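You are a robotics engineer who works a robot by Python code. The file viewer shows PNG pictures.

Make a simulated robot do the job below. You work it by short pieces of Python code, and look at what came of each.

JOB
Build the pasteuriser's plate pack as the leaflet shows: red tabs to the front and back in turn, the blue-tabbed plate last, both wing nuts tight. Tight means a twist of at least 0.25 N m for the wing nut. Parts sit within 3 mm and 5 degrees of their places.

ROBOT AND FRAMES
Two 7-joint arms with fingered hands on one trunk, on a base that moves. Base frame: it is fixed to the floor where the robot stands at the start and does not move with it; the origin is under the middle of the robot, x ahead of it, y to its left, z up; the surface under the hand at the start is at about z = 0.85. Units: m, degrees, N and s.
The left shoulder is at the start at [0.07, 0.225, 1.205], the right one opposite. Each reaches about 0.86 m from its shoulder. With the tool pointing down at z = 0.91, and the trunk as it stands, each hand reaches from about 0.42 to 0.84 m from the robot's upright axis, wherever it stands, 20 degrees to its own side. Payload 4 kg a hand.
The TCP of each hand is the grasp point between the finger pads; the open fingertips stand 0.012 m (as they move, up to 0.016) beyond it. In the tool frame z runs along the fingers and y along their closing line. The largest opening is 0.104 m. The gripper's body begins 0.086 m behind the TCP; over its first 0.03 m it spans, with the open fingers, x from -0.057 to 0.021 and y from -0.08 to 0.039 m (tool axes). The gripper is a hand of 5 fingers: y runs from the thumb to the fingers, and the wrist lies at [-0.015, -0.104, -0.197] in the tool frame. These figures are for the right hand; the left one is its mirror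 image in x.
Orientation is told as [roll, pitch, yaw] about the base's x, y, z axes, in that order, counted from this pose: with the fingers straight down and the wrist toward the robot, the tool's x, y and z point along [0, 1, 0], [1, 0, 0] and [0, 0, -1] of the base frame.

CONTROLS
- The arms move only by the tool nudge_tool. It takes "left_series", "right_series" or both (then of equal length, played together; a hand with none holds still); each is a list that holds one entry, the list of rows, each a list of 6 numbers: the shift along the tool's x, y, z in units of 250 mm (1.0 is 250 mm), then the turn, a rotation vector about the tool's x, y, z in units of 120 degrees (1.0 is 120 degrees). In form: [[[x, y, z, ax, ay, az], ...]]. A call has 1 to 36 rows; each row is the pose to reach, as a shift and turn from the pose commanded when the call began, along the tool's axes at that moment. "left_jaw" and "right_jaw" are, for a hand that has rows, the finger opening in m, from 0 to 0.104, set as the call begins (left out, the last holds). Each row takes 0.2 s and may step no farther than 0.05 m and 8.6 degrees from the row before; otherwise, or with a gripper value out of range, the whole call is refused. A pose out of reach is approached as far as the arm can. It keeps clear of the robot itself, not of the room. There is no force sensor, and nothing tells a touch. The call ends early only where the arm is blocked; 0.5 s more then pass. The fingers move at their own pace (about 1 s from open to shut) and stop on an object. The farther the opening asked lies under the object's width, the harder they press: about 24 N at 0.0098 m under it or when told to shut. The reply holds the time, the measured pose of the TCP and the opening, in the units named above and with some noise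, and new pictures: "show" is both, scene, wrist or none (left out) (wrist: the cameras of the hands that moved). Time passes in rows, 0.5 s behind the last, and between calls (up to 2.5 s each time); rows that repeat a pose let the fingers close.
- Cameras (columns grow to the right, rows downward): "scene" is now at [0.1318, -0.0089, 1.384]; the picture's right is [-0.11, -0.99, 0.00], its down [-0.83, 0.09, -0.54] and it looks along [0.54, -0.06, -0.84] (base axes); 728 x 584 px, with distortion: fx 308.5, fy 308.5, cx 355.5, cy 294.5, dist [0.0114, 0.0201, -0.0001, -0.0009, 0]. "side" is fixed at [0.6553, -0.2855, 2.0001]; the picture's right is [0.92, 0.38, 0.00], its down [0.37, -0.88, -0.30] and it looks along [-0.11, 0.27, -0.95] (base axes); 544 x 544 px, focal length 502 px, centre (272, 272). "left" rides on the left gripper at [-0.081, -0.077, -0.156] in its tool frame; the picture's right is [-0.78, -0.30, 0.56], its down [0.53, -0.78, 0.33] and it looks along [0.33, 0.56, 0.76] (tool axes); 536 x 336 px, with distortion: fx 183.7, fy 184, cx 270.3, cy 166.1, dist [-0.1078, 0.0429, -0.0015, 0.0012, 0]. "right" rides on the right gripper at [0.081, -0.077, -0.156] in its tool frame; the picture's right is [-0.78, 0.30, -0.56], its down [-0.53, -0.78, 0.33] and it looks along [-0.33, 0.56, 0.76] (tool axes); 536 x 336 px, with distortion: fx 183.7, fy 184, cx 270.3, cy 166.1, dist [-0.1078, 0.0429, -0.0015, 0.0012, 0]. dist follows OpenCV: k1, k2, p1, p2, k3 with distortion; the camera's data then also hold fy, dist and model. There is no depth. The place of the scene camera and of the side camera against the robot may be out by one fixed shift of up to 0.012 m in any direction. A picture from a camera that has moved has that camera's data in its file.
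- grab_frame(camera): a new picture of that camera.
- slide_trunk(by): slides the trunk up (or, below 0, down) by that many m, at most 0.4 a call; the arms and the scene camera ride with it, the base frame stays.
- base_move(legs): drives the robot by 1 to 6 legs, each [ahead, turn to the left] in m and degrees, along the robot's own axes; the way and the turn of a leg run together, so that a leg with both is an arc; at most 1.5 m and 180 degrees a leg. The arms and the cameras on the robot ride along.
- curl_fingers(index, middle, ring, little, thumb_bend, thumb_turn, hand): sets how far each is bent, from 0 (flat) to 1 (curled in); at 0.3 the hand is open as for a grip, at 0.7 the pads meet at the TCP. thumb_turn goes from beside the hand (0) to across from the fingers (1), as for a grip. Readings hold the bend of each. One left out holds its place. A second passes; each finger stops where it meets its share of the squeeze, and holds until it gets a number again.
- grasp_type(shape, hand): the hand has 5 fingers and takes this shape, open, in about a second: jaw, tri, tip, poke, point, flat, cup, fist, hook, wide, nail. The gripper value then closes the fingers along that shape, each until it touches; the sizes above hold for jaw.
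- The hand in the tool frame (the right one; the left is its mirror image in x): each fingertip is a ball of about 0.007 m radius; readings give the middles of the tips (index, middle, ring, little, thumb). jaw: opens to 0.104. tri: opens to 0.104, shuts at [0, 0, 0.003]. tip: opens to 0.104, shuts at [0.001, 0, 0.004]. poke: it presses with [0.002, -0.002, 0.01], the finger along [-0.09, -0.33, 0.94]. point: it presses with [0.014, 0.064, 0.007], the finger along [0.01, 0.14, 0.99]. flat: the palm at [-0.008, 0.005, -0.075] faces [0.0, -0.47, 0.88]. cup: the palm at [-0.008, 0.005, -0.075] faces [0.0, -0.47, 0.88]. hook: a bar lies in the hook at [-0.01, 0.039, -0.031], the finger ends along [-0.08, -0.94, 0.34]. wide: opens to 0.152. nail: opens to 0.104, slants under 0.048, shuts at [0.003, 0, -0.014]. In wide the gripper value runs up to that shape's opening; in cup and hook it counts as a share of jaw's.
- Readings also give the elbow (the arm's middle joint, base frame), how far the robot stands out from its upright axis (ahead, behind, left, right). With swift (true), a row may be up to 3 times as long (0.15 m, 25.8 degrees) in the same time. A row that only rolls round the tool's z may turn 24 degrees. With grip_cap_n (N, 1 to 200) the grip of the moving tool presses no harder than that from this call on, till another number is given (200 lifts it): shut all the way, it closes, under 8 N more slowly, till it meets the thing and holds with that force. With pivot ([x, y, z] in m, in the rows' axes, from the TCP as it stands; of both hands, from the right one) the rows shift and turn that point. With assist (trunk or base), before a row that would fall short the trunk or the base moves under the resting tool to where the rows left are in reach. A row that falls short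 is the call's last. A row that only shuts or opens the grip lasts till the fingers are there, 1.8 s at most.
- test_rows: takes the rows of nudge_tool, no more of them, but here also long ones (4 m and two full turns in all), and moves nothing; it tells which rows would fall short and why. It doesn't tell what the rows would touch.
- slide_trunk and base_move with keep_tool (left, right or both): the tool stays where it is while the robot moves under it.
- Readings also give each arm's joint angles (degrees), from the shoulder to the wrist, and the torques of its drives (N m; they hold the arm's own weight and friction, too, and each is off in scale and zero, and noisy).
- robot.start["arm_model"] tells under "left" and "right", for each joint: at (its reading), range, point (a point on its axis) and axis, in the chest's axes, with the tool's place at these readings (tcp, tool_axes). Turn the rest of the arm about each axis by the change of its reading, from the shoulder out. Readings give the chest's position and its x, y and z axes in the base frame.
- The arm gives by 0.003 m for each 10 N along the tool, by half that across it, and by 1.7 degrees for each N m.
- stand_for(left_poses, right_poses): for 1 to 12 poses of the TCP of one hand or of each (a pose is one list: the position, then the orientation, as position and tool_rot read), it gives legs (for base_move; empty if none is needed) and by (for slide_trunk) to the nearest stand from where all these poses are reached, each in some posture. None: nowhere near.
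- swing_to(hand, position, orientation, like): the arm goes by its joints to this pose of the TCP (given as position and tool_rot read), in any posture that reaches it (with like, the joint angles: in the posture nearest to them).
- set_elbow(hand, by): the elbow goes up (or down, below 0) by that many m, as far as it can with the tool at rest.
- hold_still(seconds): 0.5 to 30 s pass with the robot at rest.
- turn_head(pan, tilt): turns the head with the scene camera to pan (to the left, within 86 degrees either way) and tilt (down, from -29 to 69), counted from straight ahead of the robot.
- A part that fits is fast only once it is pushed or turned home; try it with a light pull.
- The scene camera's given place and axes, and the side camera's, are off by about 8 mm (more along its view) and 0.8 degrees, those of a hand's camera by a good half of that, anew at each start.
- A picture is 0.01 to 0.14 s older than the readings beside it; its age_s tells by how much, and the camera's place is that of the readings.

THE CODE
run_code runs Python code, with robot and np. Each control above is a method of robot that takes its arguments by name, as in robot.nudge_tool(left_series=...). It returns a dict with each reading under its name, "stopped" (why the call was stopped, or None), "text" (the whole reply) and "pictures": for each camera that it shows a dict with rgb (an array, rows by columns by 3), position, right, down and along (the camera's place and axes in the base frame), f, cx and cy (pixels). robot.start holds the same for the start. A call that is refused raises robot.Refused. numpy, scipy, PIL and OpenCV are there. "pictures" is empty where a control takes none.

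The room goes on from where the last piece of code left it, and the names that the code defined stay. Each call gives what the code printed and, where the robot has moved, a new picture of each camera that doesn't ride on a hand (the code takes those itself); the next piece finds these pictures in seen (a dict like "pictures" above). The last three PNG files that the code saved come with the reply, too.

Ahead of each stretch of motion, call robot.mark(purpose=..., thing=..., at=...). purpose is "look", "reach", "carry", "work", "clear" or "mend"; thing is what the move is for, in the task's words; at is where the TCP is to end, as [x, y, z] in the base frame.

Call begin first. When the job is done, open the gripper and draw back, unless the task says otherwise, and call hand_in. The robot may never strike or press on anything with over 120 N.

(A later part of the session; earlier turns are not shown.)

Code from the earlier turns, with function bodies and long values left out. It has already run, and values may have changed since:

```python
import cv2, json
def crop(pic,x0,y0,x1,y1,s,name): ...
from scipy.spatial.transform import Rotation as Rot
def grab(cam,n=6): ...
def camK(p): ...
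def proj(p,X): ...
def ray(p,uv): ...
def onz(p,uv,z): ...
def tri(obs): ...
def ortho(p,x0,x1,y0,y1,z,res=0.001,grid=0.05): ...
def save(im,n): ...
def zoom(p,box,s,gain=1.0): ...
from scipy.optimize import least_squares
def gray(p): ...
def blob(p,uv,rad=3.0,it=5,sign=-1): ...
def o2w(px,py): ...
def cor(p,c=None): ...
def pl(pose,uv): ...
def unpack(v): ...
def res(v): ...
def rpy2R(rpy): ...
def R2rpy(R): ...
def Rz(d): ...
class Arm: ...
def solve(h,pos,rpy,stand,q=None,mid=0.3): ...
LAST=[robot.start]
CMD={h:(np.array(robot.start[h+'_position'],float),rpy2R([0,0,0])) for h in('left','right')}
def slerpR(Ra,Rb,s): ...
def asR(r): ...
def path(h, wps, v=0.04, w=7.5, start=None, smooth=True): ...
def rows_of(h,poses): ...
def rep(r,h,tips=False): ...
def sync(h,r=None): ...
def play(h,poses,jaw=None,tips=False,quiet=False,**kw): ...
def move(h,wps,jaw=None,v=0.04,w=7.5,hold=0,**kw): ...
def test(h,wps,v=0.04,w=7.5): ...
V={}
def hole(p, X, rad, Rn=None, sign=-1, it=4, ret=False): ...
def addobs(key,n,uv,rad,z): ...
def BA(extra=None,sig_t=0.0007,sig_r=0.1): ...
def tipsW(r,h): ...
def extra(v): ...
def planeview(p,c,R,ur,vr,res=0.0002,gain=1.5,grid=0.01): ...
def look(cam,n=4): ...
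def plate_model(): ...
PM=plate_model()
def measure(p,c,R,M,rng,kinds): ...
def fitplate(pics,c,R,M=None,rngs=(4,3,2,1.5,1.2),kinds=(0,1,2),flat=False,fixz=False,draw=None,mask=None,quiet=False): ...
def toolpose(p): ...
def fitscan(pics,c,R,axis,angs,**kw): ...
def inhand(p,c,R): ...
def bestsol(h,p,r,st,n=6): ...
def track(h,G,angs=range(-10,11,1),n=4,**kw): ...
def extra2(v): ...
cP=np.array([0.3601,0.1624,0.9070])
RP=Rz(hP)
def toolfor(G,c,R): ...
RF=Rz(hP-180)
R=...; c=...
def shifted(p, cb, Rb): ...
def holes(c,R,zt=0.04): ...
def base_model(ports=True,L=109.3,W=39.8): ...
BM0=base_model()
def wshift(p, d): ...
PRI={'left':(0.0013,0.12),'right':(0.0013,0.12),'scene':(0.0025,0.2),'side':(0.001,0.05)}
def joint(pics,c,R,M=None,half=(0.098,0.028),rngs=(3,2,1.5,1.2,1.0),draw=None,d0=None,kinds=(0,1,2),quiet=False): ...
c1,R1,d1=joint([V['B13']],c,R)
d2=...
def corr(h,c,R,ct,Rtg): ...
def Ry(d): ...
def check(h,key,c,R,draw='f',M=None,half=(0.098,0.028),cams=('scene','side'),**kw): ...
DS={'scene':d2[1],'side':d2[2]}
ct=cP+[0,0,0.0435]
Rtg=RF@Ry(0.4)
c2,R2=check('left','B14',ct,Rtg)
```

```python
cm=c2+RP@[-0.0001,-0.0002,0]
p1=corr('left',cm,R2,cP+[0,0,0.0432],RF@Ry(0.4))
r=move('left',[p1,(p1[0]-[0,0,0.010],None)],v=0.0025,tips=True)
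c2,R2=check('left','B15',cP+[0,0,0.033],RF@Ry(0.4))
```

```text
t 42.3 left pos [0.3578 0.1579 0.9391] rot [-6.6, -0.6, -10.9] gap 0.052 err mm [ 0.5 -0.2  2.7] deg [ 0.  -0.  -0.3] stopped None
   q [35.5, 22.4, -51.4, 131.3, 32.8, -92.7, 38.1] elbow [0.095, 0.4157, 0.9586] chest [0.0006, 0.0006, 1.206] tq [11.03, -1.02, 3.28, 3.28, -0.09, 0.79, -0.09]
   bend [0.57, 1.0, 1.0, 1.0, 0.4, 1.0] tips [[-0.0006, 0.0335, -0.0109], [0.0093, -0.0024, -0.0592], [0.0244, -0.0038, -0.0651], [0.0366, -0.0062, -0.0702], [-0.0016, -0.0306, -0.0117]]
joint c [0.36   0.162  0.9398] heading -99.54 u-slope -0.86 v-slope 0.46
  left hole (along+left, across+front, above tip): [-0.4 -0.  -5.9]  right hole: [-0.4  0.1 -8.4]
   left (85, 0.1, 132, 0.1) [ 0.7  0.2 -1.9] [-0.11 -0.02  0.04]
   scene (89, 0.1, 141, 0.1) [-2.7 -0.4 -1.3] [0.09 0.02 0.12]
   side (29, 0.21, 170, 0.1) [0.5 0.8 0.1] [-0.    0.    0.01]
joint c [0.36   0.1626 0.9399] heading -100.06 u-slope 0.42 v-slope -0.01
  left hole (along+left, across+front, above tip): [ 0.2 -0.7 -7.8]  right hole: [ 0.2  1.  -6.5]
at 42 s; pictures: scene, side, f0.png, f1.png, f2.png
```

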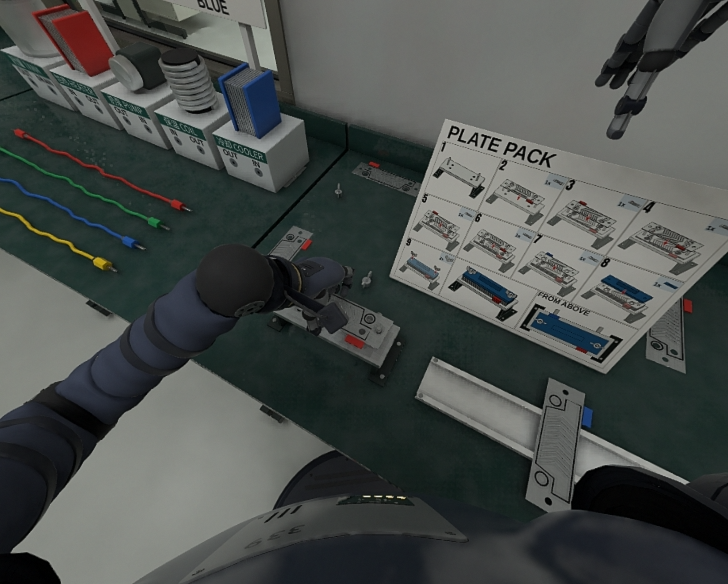

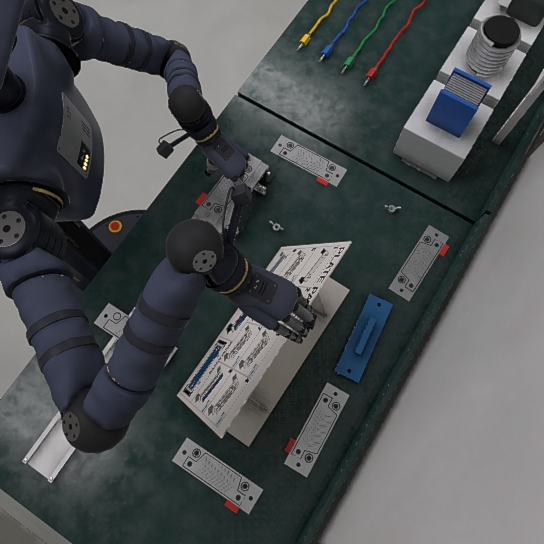

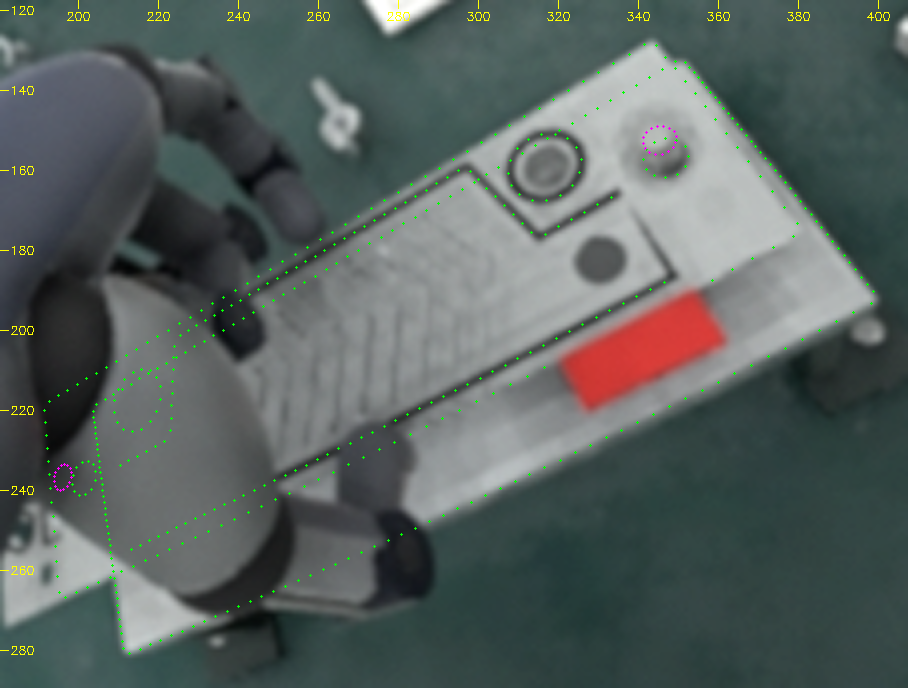

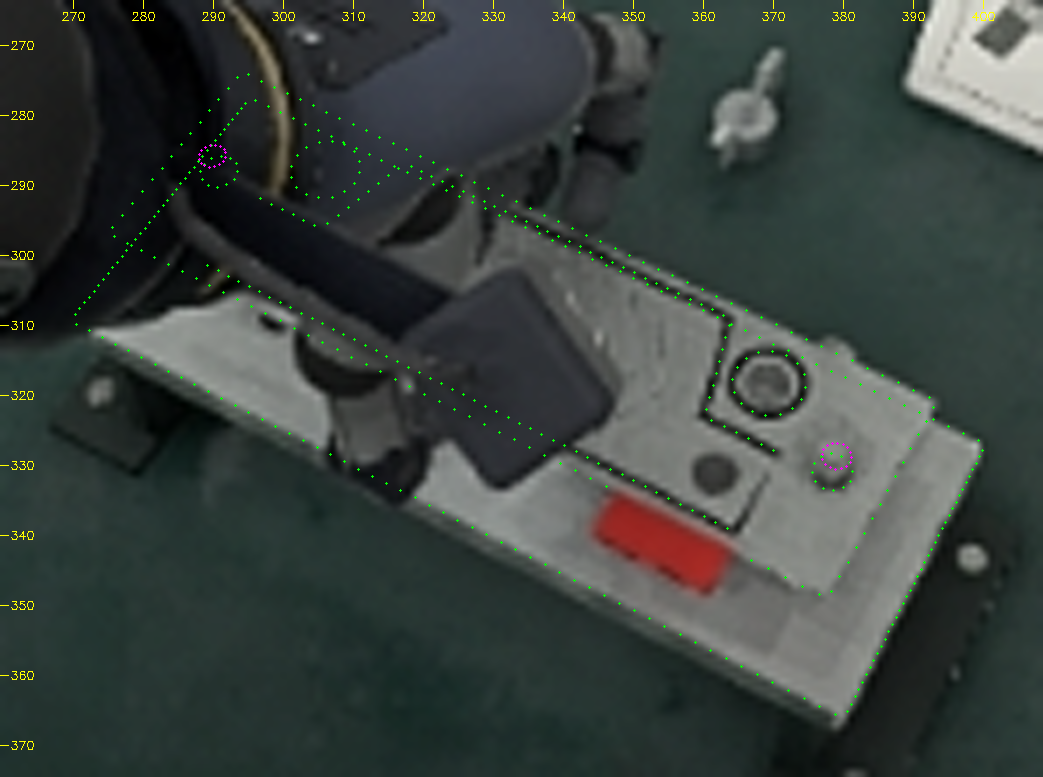

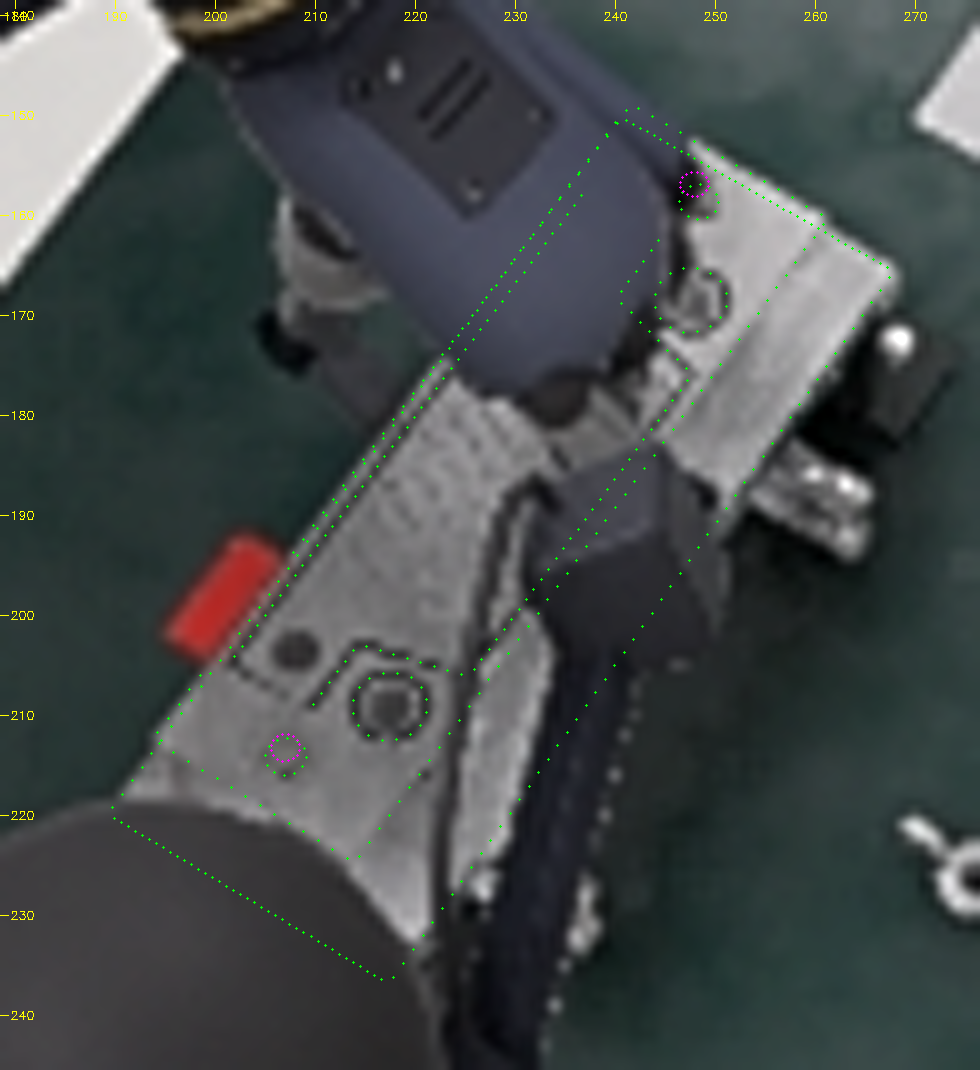

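```python
p0,Rt=CMD['left']
r=move('left',[(p0-[0,0,0.0285],None)],v=0.007)
V['B16']=look('left');pt,Rt_=toolpose(V['B16'])
c2,R2=fitplate([V['B16']],cP+[0,0,0.0045],RF);holes(c2,R2,0)
robot.mark(purpose='clear',thing='first red-tabbed plate',at=[0.357,0.158,0.97])
p0,Rt=CMD['left']
r=play('left',[(p0,Rt),(p0+[0,0,0.003],Rt),(p0+[0,0,0.012],Rt),(p0+[0,0,0.035],Rt),(p0+[0,0,0.06],Rt)],jaw=0.06,tips=True)
V['B17']=look('left');V['B17s']=look('scene')
save(zoom(V['B17'],(180,80,440,290),6,1.4),'a.png')
c2,R2,_=joint([V['B17'],V['B17s']],cP+[0,0,0.001],RF,d0=[np.zeros(6),DS['scene']])
cA,RA=fitplate([V['B17s']],[0.4924,0.3474,0.8489],Rz(-8.57),flat=True,fixz=True)
```

```text
t 43.7 left pos [0.3568 0.1595 0.9106] rot [-6.6, -0.5, -10.8] gap 0.0519 err mm [-0.5  1.4  2.7] deg [ 0.   0.1 -0.2] stopped None
   q [32.2, 23.9, -53.2, 129.7, 29.5, -88.1, 37.0] elbow [0.0761, 0.4141, 0.9519] chest [0.0008, 0.0006, 1.206] tq [9.91, -0.66, 2.44, 3.94, -0.01, 0.66, -0.13]
fit n [118] med px 0.10 c [0.36   0.1615 0.9111] heading -100.03 u-slope 1.12 v-slope 0.90
  left hole (along+left, across+front, above tip): [-0.9 -0.8  2.5]  right hole: [-0.9  0.8  5.8]
t 45.8 left pos [0.356  0.1589 0.9703] rot [-6.6, -0.6, -11.0] gap 0.0597 err mm [-1.3  0.8  2.4] deg [ 0.  -0.  -0.4] stopped None
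   q [39.2, 20.4, -49.1, 132.7, 36.3, -98.0, 39.4] elbow [0.1145, 0.4138, 0.9708] chest [0.0006, 0.0004, 1.206] tq [11.67, -2.25, 3.19, 2.05, -0.3, 0.78, -0.06]
   bend [0.5, 0.93, 0.96, 0.97, 0.38, 1.0] tips [[-0.0009, 0.0372, -0.0041], [0.0091, -0.0026, -0.0469], [0.0252, -0.0057, -0.0566], [0.0356, -0.0078, -0.0625], [0.0003, -0.0376, -0.0061]]
   left (116, 0.1, 118, 0.1) [ 1.2  0.4 -1.7] [-0.07  0.02  0.08]
   scene (139, 0.11, 129, 0.1) [-1.8 -0.5 -3.2] [-0.22 -0.11  0.1 ]
joint c [0.3602 0.1625 0.9081] heading -100.20 u-slope 0.77 v-slope -0.60
  left hole (along+left, across+front, above tip): [  0.1  -1.1 -40.1]  right hole: [  0.1   0.9 -37.8]
fit n [87] med px 0.11 c [0.4962 0.3503 0.8489] heading -9.17 u-slope 0.00 v-slope -0.00
at 46 s; pictures: scene, side, a.png
```

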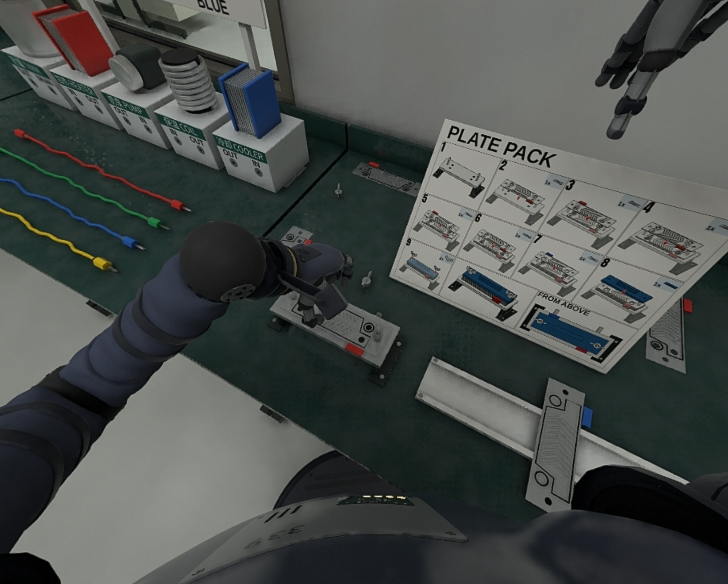

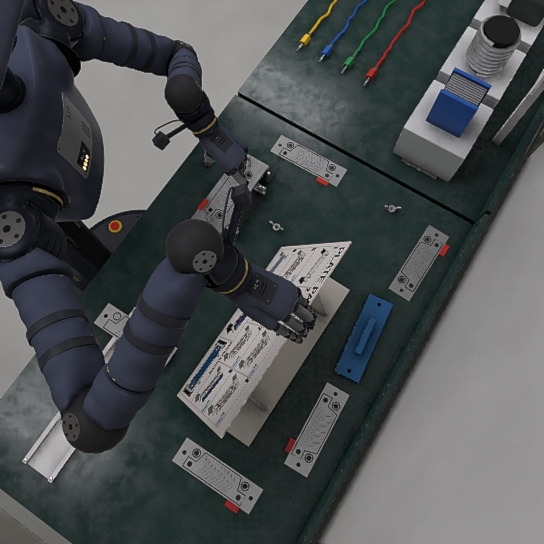

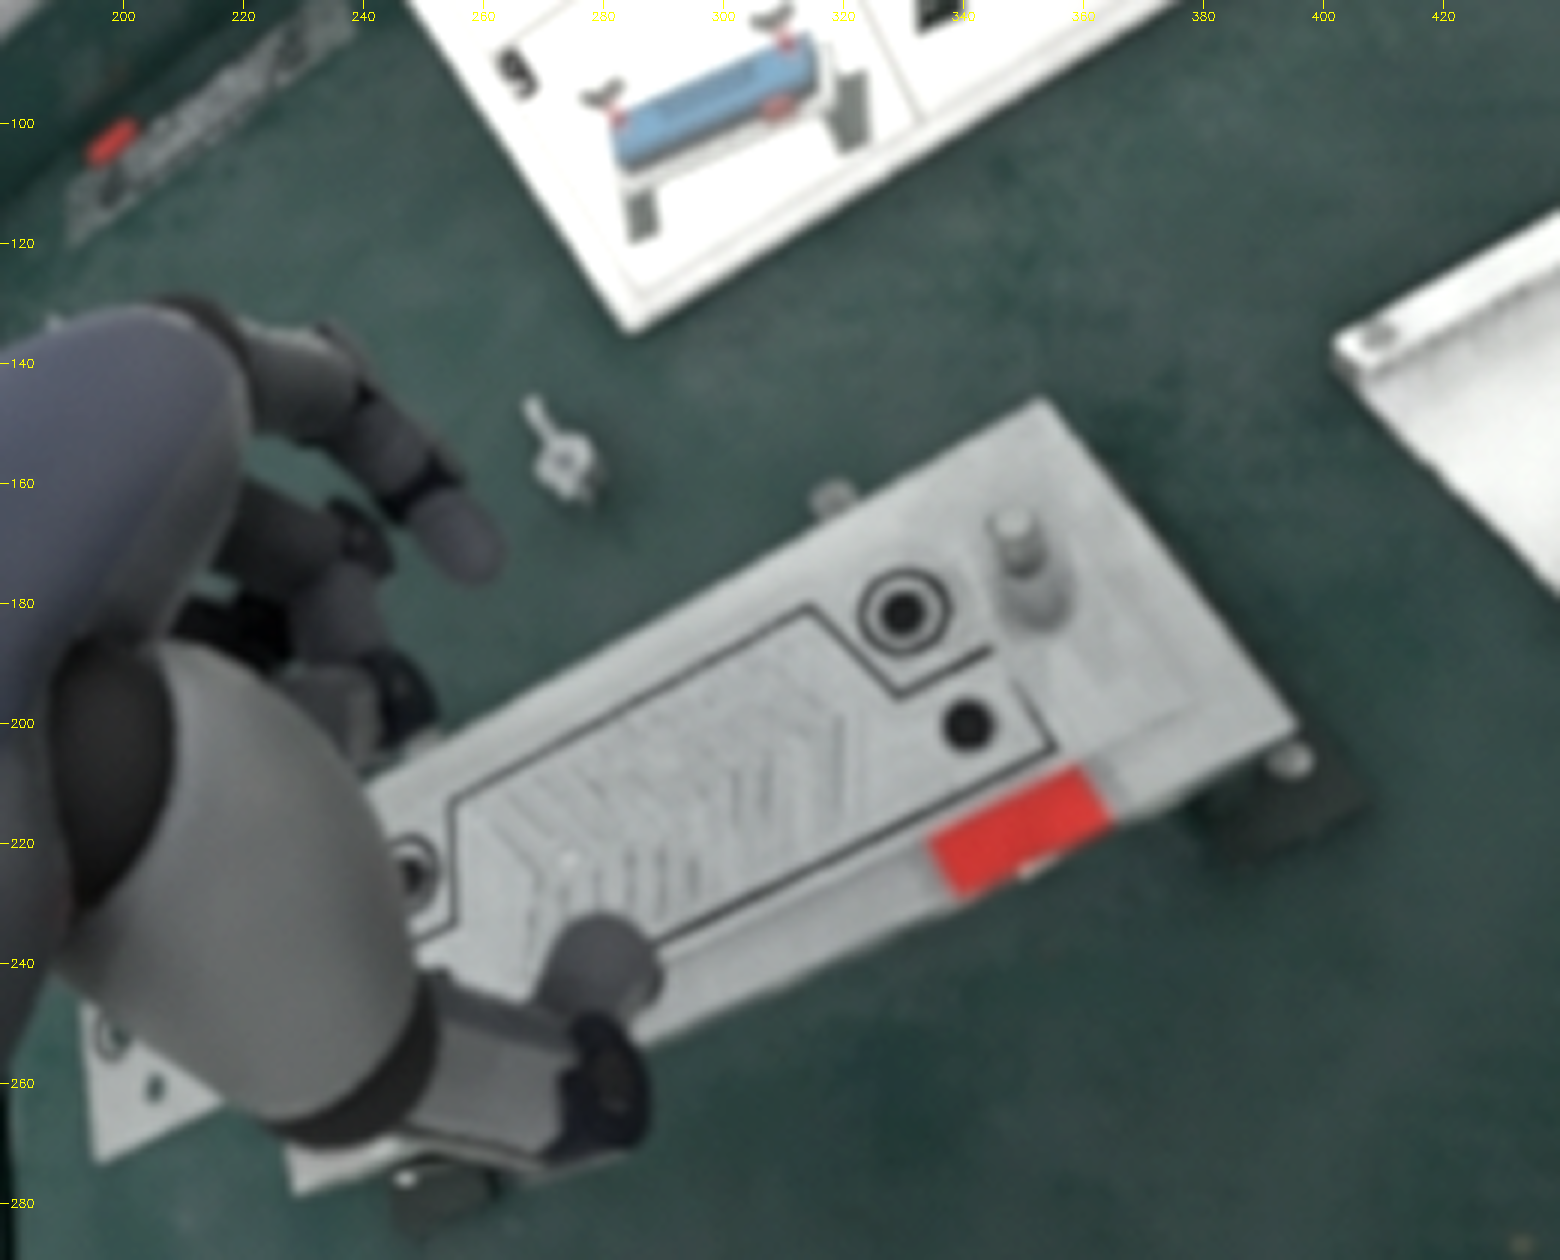

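```python
robot.mark(purpose='reach',thing='second red-tabbed plate',at=[0.489,0.348,0.845])
wp=[((0.44,0.27,0.965),(-2,0,-55)),((0.475,0.33,0.915),(0,0,-85)),((0.4889,0.3479,0.868),(0,0,-98.6))]
t=robot.test_rows(left_series=[rows_of('left',path('left',wp+[((0.4889,0.3479,0.842),None)]))]);print(t['text'][:300])
if 'every row is in reach' in t['text']:
    r=move('left',wp,tips=True)
    V['A0']=look('left');cA,RA=fitplate([V['A0']],[0.4924,0.3474,0.8489],Rz(-8.57),draw='f');print(inhand(V['A0'],cA,RA),toolpose(V['A0'])[0])
```

```text
every row is in reach
left fingertips at the last pose, as now bent (base frame): [[0.484, 0.312, 0.85], [0.498, 0.35, 0.892], [0.515, 0.35, 0.902], [0.526, 0.35, 0.908], [0.495, 0.386, 0.851]]
t 48.9 left pos [0.489  0.3478 0.872 ] rot [-0.2, -0.1, -98.9] gap 0.0598 err mm [ 0.1 -0.1  4. ] deg [-0.1  0.2 -0.3] stopped None
   q [63.0, 13.3, -49.6, 44.8, 84.9, -99.4, -98.9] elbow [0.2116, 0.4121, 1.0709] chest [0.0008, -0.0006, 1.2051] tq [18.66, -0.13, 2.81, 3.21, 0.61, 0.08, -0.01]
   bend [0.5, 0.93, 0.95, 0.96, 0.38, 1.0] tips [[-0.0009, 0.0372, -0.0041], [0.0091, -0.0026, -0.0469], [0.0255, -0.0069, -0.0551], [0.0371, -0.0084, -0.0626], [0.0003, -0.0376, -0.0061]]
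fit n [174] med px 0.10 c [0.4929 0.3472 0.8495] heading -8.66 u-slope 0.33 v-slope -0.22
(array([0.00444166, 0.00026722, 0.02003065]), array([[ 0.9999747 , -0.00281307, -0.00653389],
       [-0.00282567, -0.99999417, -0.00191971],
       [-0.00652845,  0.00193813, -0.99997681]])) [0.48857521 0.3482099  0.8694895 ]
at 49 s; pictures: scene, side, f0.png
```

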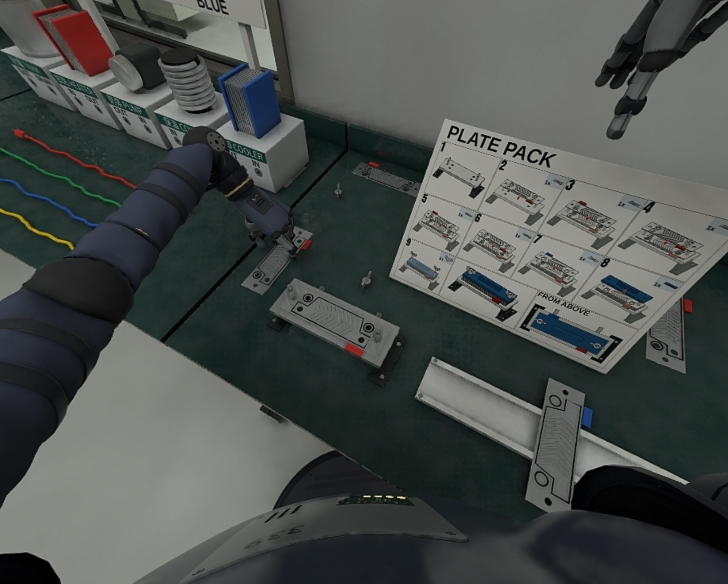

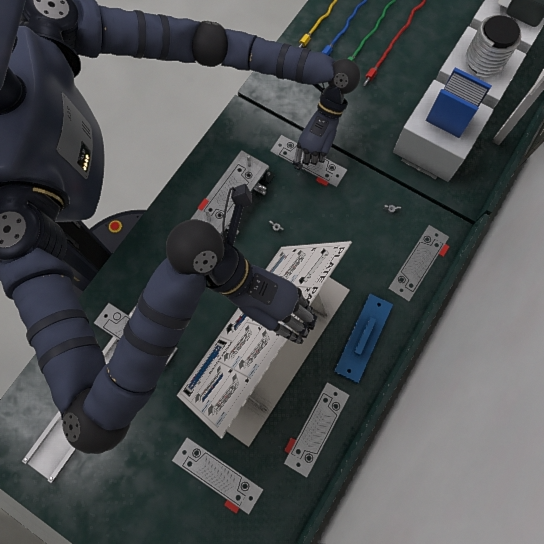

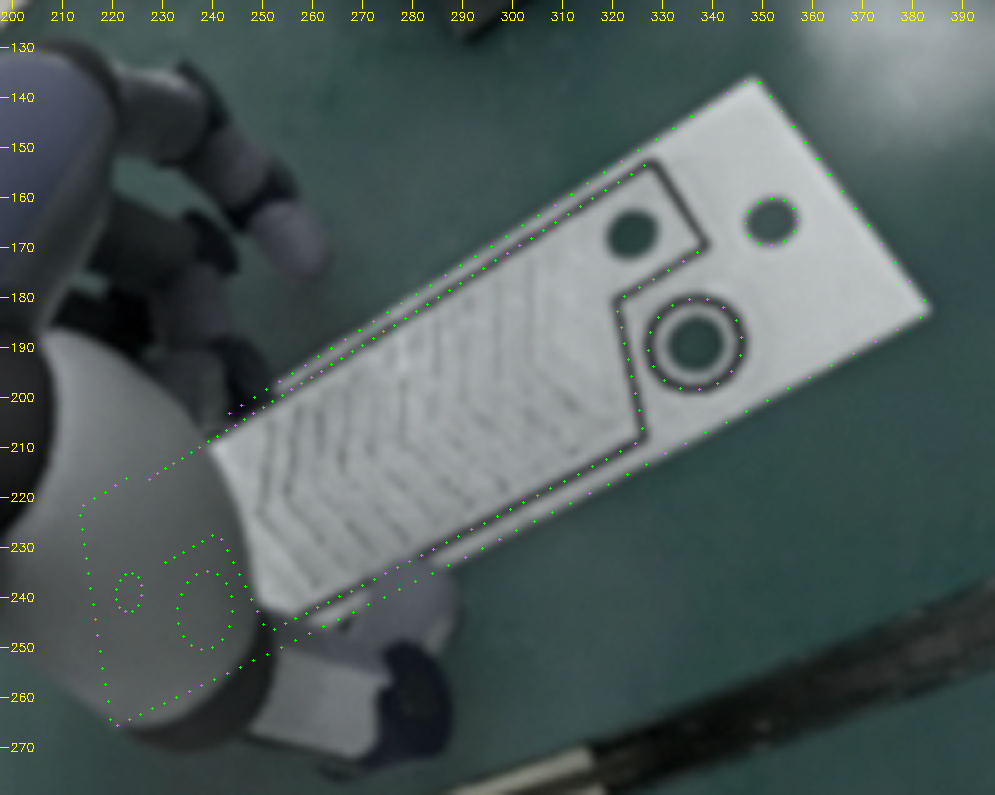

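```python
def pick(h,g,xoff,jaw=None,lift=0.02,dz=0.0022):
    # g: plate centre in the tool frame at the hover
    p0,Rt=CMD[h];p1=p0+Rt@np.array([g[0]-xoff,g[1],g[2]+dz])
    r=move(h,[(p1+[0,0,0.008],None,0.012),(p1,None,0.004)],jaw=jaw,tips=True)
    r=move(h,[(p1-[0,0,0.0035],None,0.002)],jaw=0.0,hold=3,tips=True,grip_cap_n=200)
    return p1
gA=inhand(V['A0'],cA,RA)
p1=pick('left',gA[0],0.003)
V['A1']=look('left');c,R=fitplate([V['A1']],cA,RA);G=inhand(V['A1'],c,R);print(G[0].round(4))
if 0.044<LAST[0]['left_finger_gap']<0.056:
    robot.mark(purpose='carry',thing='second red-tabbed plate',at=[0.36,0.163,0.915])
    r=move('left',[(p1+[0,0,0.014],None,0.006),(p1+[0,0,0.035],None,0.012)],tips=True)
    V['A2'],c,R,G=track('left',G,draw='f')
```

```text
t 49.9 left pos [0.4902 0.3467 0.8531] rot [0.2, 0.1, -98.6] gap 0.0596 err mm [-0.1 -0.7  7.3] deg [ 0.1 -0.2 -0. ] stopped None
   q [62.5, 11.9, -50.0, 41.3, 83.9, -97.6, -101.6] elbow [0.2155, 0.4065, 1.064] chest [-0.0014, -0.0005, 1.2055] tq [14.7, -2.18, 0.76, 1.37, 0.09, 0.61, -0.18]
   bend [0.51, 0.93, 0.95, 0.96, 0.38, 1.0] tips [[-0.0009, 0.0372, -0.0041], [0.0091, -0.0026, -0.0469], [0.0255, -0.0069, -0.0551], [0.0371, -0.0084, -0.0626], [0.0003, -0.0376, -0.0061]]
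t 51.4 left pos [0.4897 0.3472 0.8462] rot [0.0, 0.2, -98.6] gap 0.049 err mm [-0.6 -0.2  3.9] deg [ 0.2 -0.  -0. ] stopped None
   q [62.2, 11.6, -50.1, 40.5, 83.6, -97.2, -102.1] elbow [0.2123, 0.4035, 1.0636] chest [-0.0002, 0.0007, 1.2062] tq [19.18, -0.89, 2.46, 2.44, 0.43, -0.09, -0.07]
   bend [0.59, 0.96, 0.98, 0.99, 0.38, 1.0] tips [[-0.0012, 0.0322, -0.013], [0.0097, -0.0032, -0.0516], [0.0252, -0.0055, -0.0599], [0.0359, -0.0074, -0.0661], [-0.0018, -0.0335, -0.0129]]
fit n [173] med px 0.10 c [0.4922 0.3468 0.8497] heading -8.24 u-slope 0.24 v-slope -1.00
[ 0.002   0.0004 -0.0043]
t 52.9 left pos [0.4893 0.3472 0.8822] rot [0.0, 0.1, -98.8] gap 0.0492 err mm [-1.  -0.2  1.4] deg [ 0.1 -0.  -0.2] stopped None
   q [63.6, 13.2, -48.6, 45.6, 84.5, -100.4, -97.6] elbow [0.214, 0.4153, 1.0728] chest [-0.0, 0.001, 1.2062] tq [19.67, -0.33, 3.21, 3.16, 0.79, -0.07, -0.03]
   bend [0.59, 1.0, 1.0, 1.0, 0.39, 1.0] tips [[-0.0004, 0.0311, -0.0122], [0.0078, -0.0031, -0.0568], [0.0252, -0.0047, -0.062], [0.0363, -0.0064, -0.0691], [-0.0016, -0.0319, -0.0121]]
fit n [171] med px 0.10 c [0.4925 0.3475 0.8852] heading -8.56 u-slope 2.56 v-slope -1.98
in hand [ 1.9  0.1 -3.8] u axis [ 0.999 -0.    -0.044] n [-0.044 -0.035 -0.998]
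at 53 s; pictures: scene, side, f0.png
```

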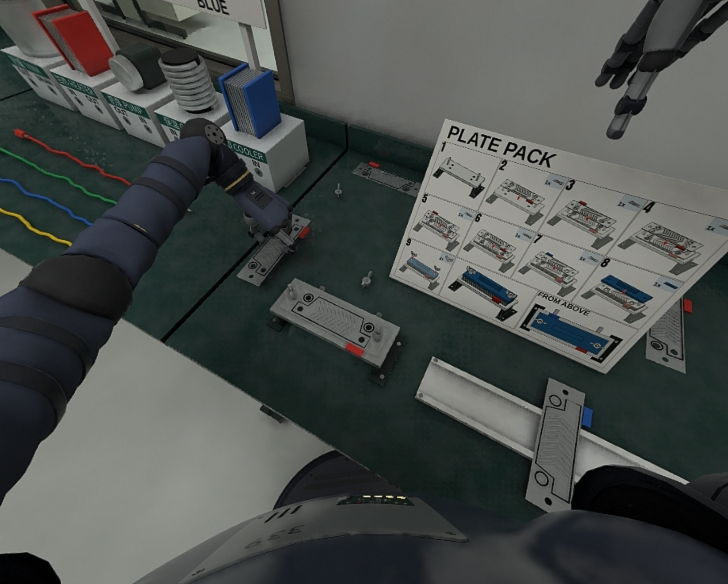

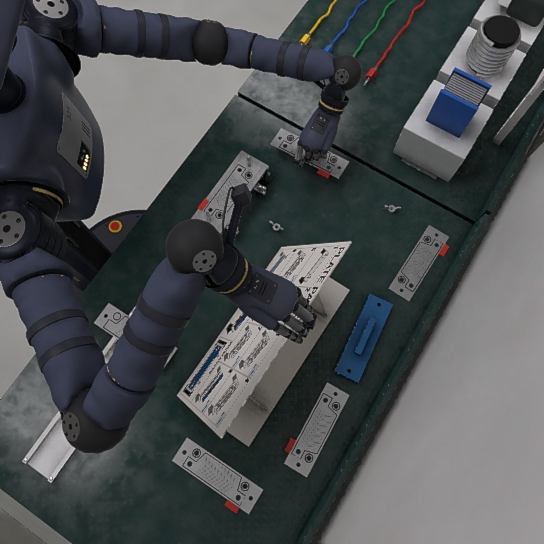

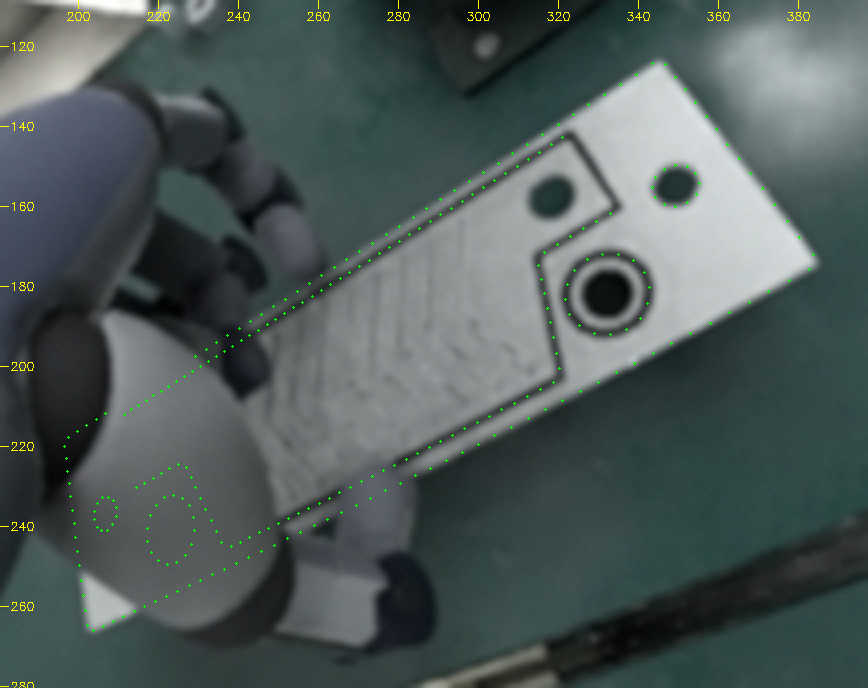

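```python
hP=80.3;RP=Rz(hP);RF=Rz(hP-180);RB=Rz(hP)
pt,Rt=toolfor(G,cP+[0,0,0.052],RB@Ry(1.0));print(pt,R2rpy(Rt))
R0_=CMD['left'][1]
wp=[((0.482,0.335,0.972),slerpR(R0_,Rt,0.1)),((0.43,0.25,0.985),slerpR(R0_,Rt,0.55)),((0.37,0.175,0.972),slerpR(R0_,Rt,0.95)),(pt,Rt,0.012)]
r=move('left',wp,v=0.03,w=7,tips=True)
V['A3'],c,R,G=track('left',G)
c2,R2=check('left','A3',c,R)
```

```text
[0.35948158 0.16038137 0.95535257] [-3.54846107  1.97646529 -9.76284309]
t 57.1 left pos [0.3589 0.1607 0.9581] rot [-3.2, 2.0, -9.8] gap 0.0513 err mm [-0.6  0.3  2.7] deg [ 0.3 -0.  -0. ] stopped None
   q [43.1, 20.8, -54.5, 130.7, 35.4, -99.1, 42.3] elbow [0.129, 0.4194, 0.9817] chest [0.0011, -0.0001, 1.2047] tq [12.33, -1.78, 3.53, 2.2, -0.43, 0.75, -0.04]
   bend [0.59, 1.0, 1.0, 1.0, 0.39, 1.0] tips [[0.0, 0.0324, -0.0129], [0.008, -0.002, -0.0594], [0.025, -0.0041, -0.0647], [0.0372, -0.0056, -0.0696], [-0.0016, -0.0319, -0.0121]]
fit n [143] med px 0.10 c [0.3606 0.1624 0.9586] heading 81.04 u-slope 0.83 v-slope 0.02
in hand [ 2.5  0.6 -3. ] u axis [ 0.997 -0.015 -0.07 ] n [-0.071 -0.031 -0.997]
joint c [0.3611 0.1631 0.9579] heading 80.93 u-slope 0.76 v-slope 0.18
  left hole (along+left, across+front, above tip): [ 0.8  0.1 12. ]  right hole: [ 0.8 -1.8  9.7]
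   left (65, 0.18, 145, 0.1) [ 0.1  0.8 -0.8] [-0.01 -0.06 -0.04]
   scene (106, 0.13, 132, 0.1) [-2.1 -0.6 -3. ] [-0.01 -0.01  0.04]
   side (37, 0.29, 154, 0.1) [ 0.8  0.4 -0.5] [-0.01  0.01 -0.  ]
joint c [0.3605 0.1632 0.9583] heading 80.87 u-slope 0.59 v-slope 0.54
  left hole (along+left, across+front, above tip): [ 0.9  0.6 12.2]  right hole: [ 0.9 -1.1 10.4]
at 57 s; pictures: scene, side, f0.png, f1.png, f2.png
```

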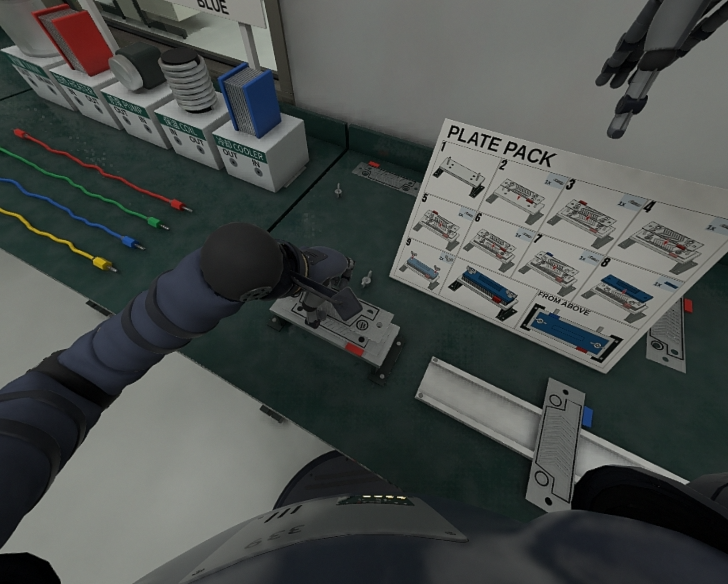

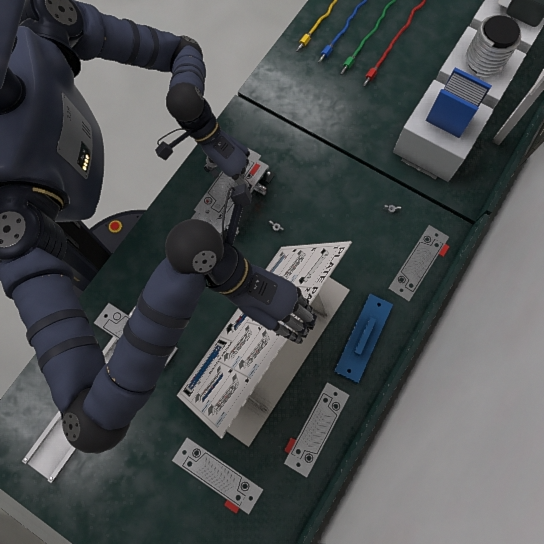

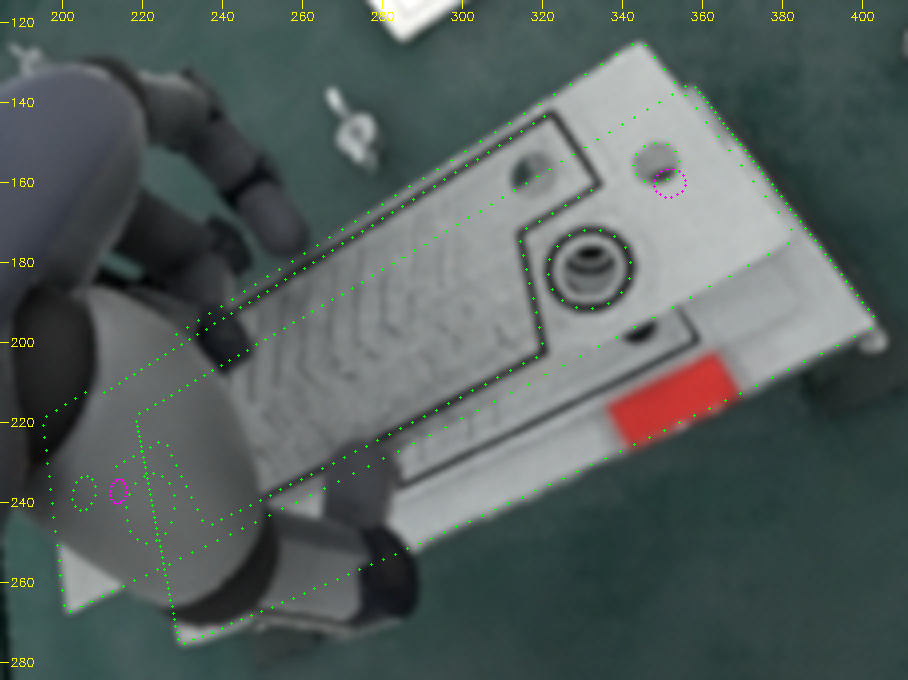

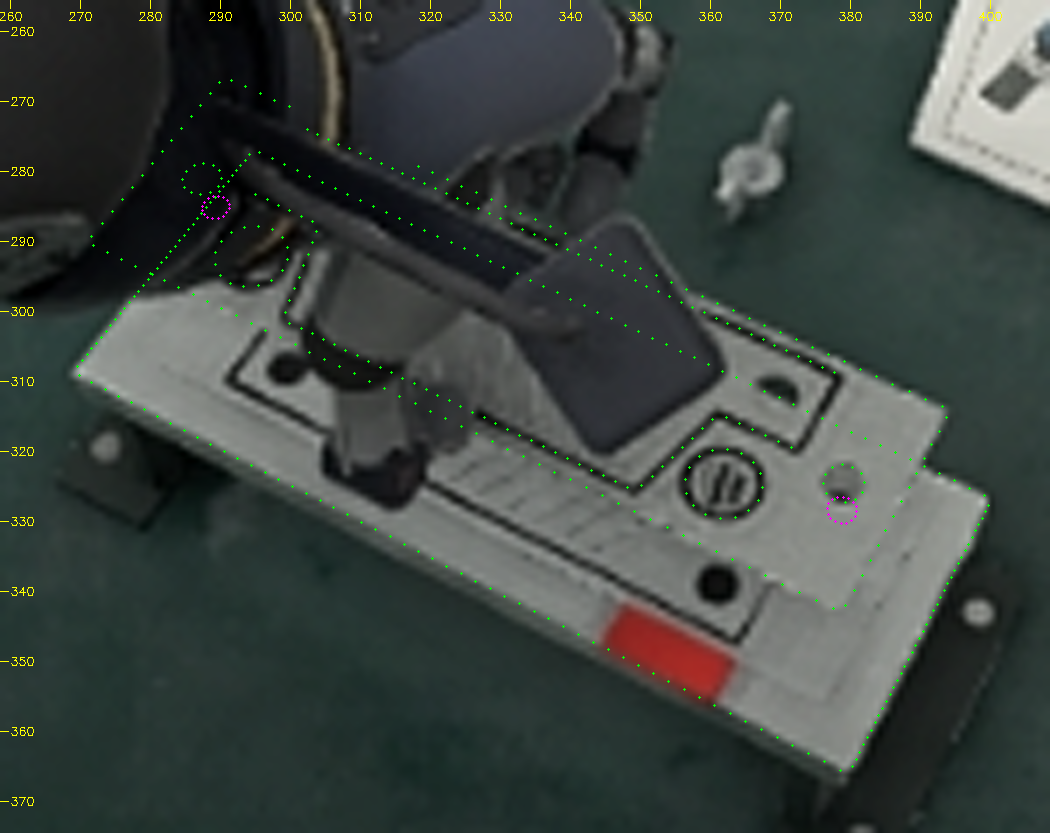

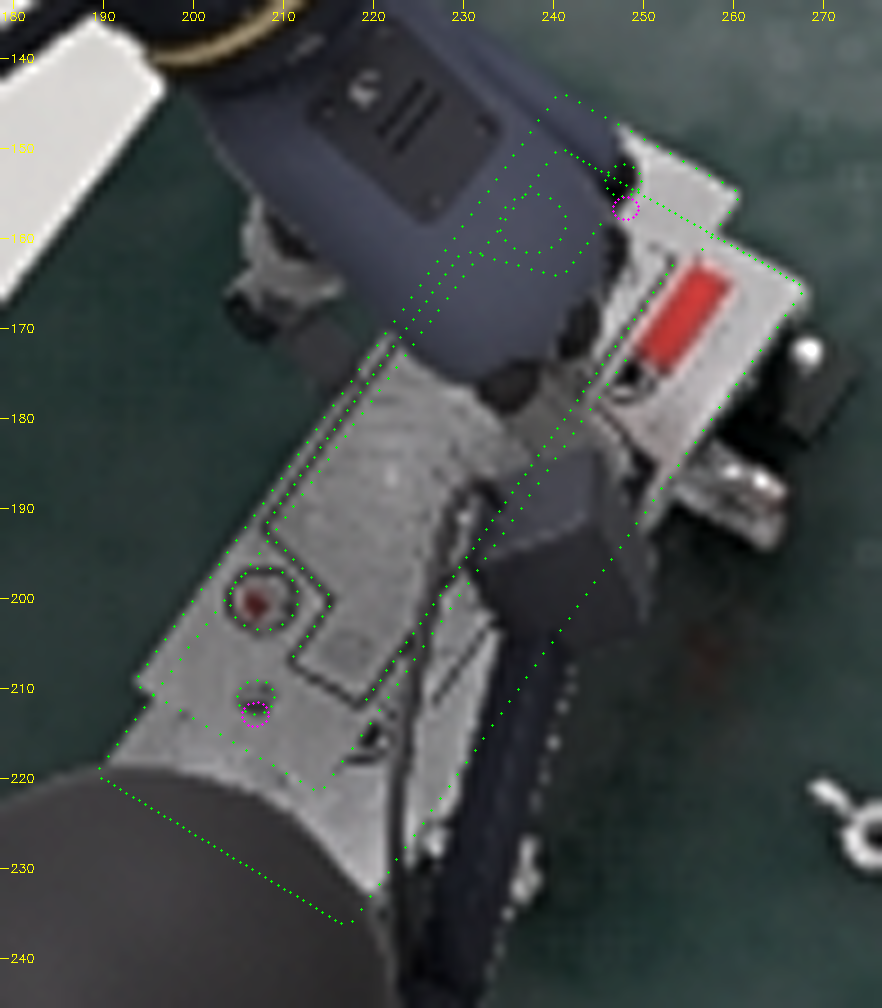

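```python
p1=corr('left',c2+RP@[0,-0.0002,0],R2,cP+[0,0,0.045],RB@Ry(-0.3))
r=move('left',[(p1[0],p1[1],0.004),(p1[0]-[0,0,0.012],None,0.003)],tips=True)
c2,R2=check('left','A4',cP+[0,0,0.033],RB@Ry(-0.3),draw=None)
save(zoom(V['A4'],(180,80,440,290),5,1.4),'a.png')
```

```text
t 58.6 left pos [0.3595 0.1601 0.939 ] rot [-3.7, 1.7, -10.3] gap 0.0513 err mm [0.6 0.5 2. ] deg [0.2 0.2 0. ] stopped None
   q [40.7, 22.1, -55.6, 130.0, 33.7, -95.6, 41.2] elbow [0.112, 0.4212, 0.9741] chest [0.0011, 0.0001, 1.2046] tq [11.61, -0.73, 3.88, 2.73, -0.47, 0.8, -0.1]
   bend [0.59, 1.0, 1.0, 1.0, 0.39, 1.0] tips [[0.0, 0.0324, -0.0129], [0.008, -0.002, -0.0594], [0.025, -0.0041, -0.0647], [0.0372, -0.0056, -0.0696], [-0.0016, -0.0319, -0.0121]]
joint c [0.3611 0.1624 0.9396] heading 80.33 u-slope 0.36 v-slope -0.02
  left hole (along+left, across+front, above tip): [ 0.2 -0.9 -6.9]  right hole: [ 0.2 -1.  -7.9]
   left (73, 0.1, 145, 0.1) [ 1.6  0.3 -1.2] [-0.11 -0.03 -0.02]
   scene (85, 0.1, 146, 0.11) [-2.4 -0.4 -2. ] [ 0.13 -0.02  0.01]
   side (34, 0.3, 163, 0.1) [ 0.8  0.5 -0.3] [-0.01  0.01 -0.01]
joint c [0.3607 0.1627 0.9404] heading 80.35 u-slope 0.13 v-slope 0.24
  left hole (along+left, across+front, above tip): [ 0.4 -0.4 -6.4]  right hole: [ 0.4 -0.6 -6.8]
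at 59 s; pictures: scene, side, a.png
```

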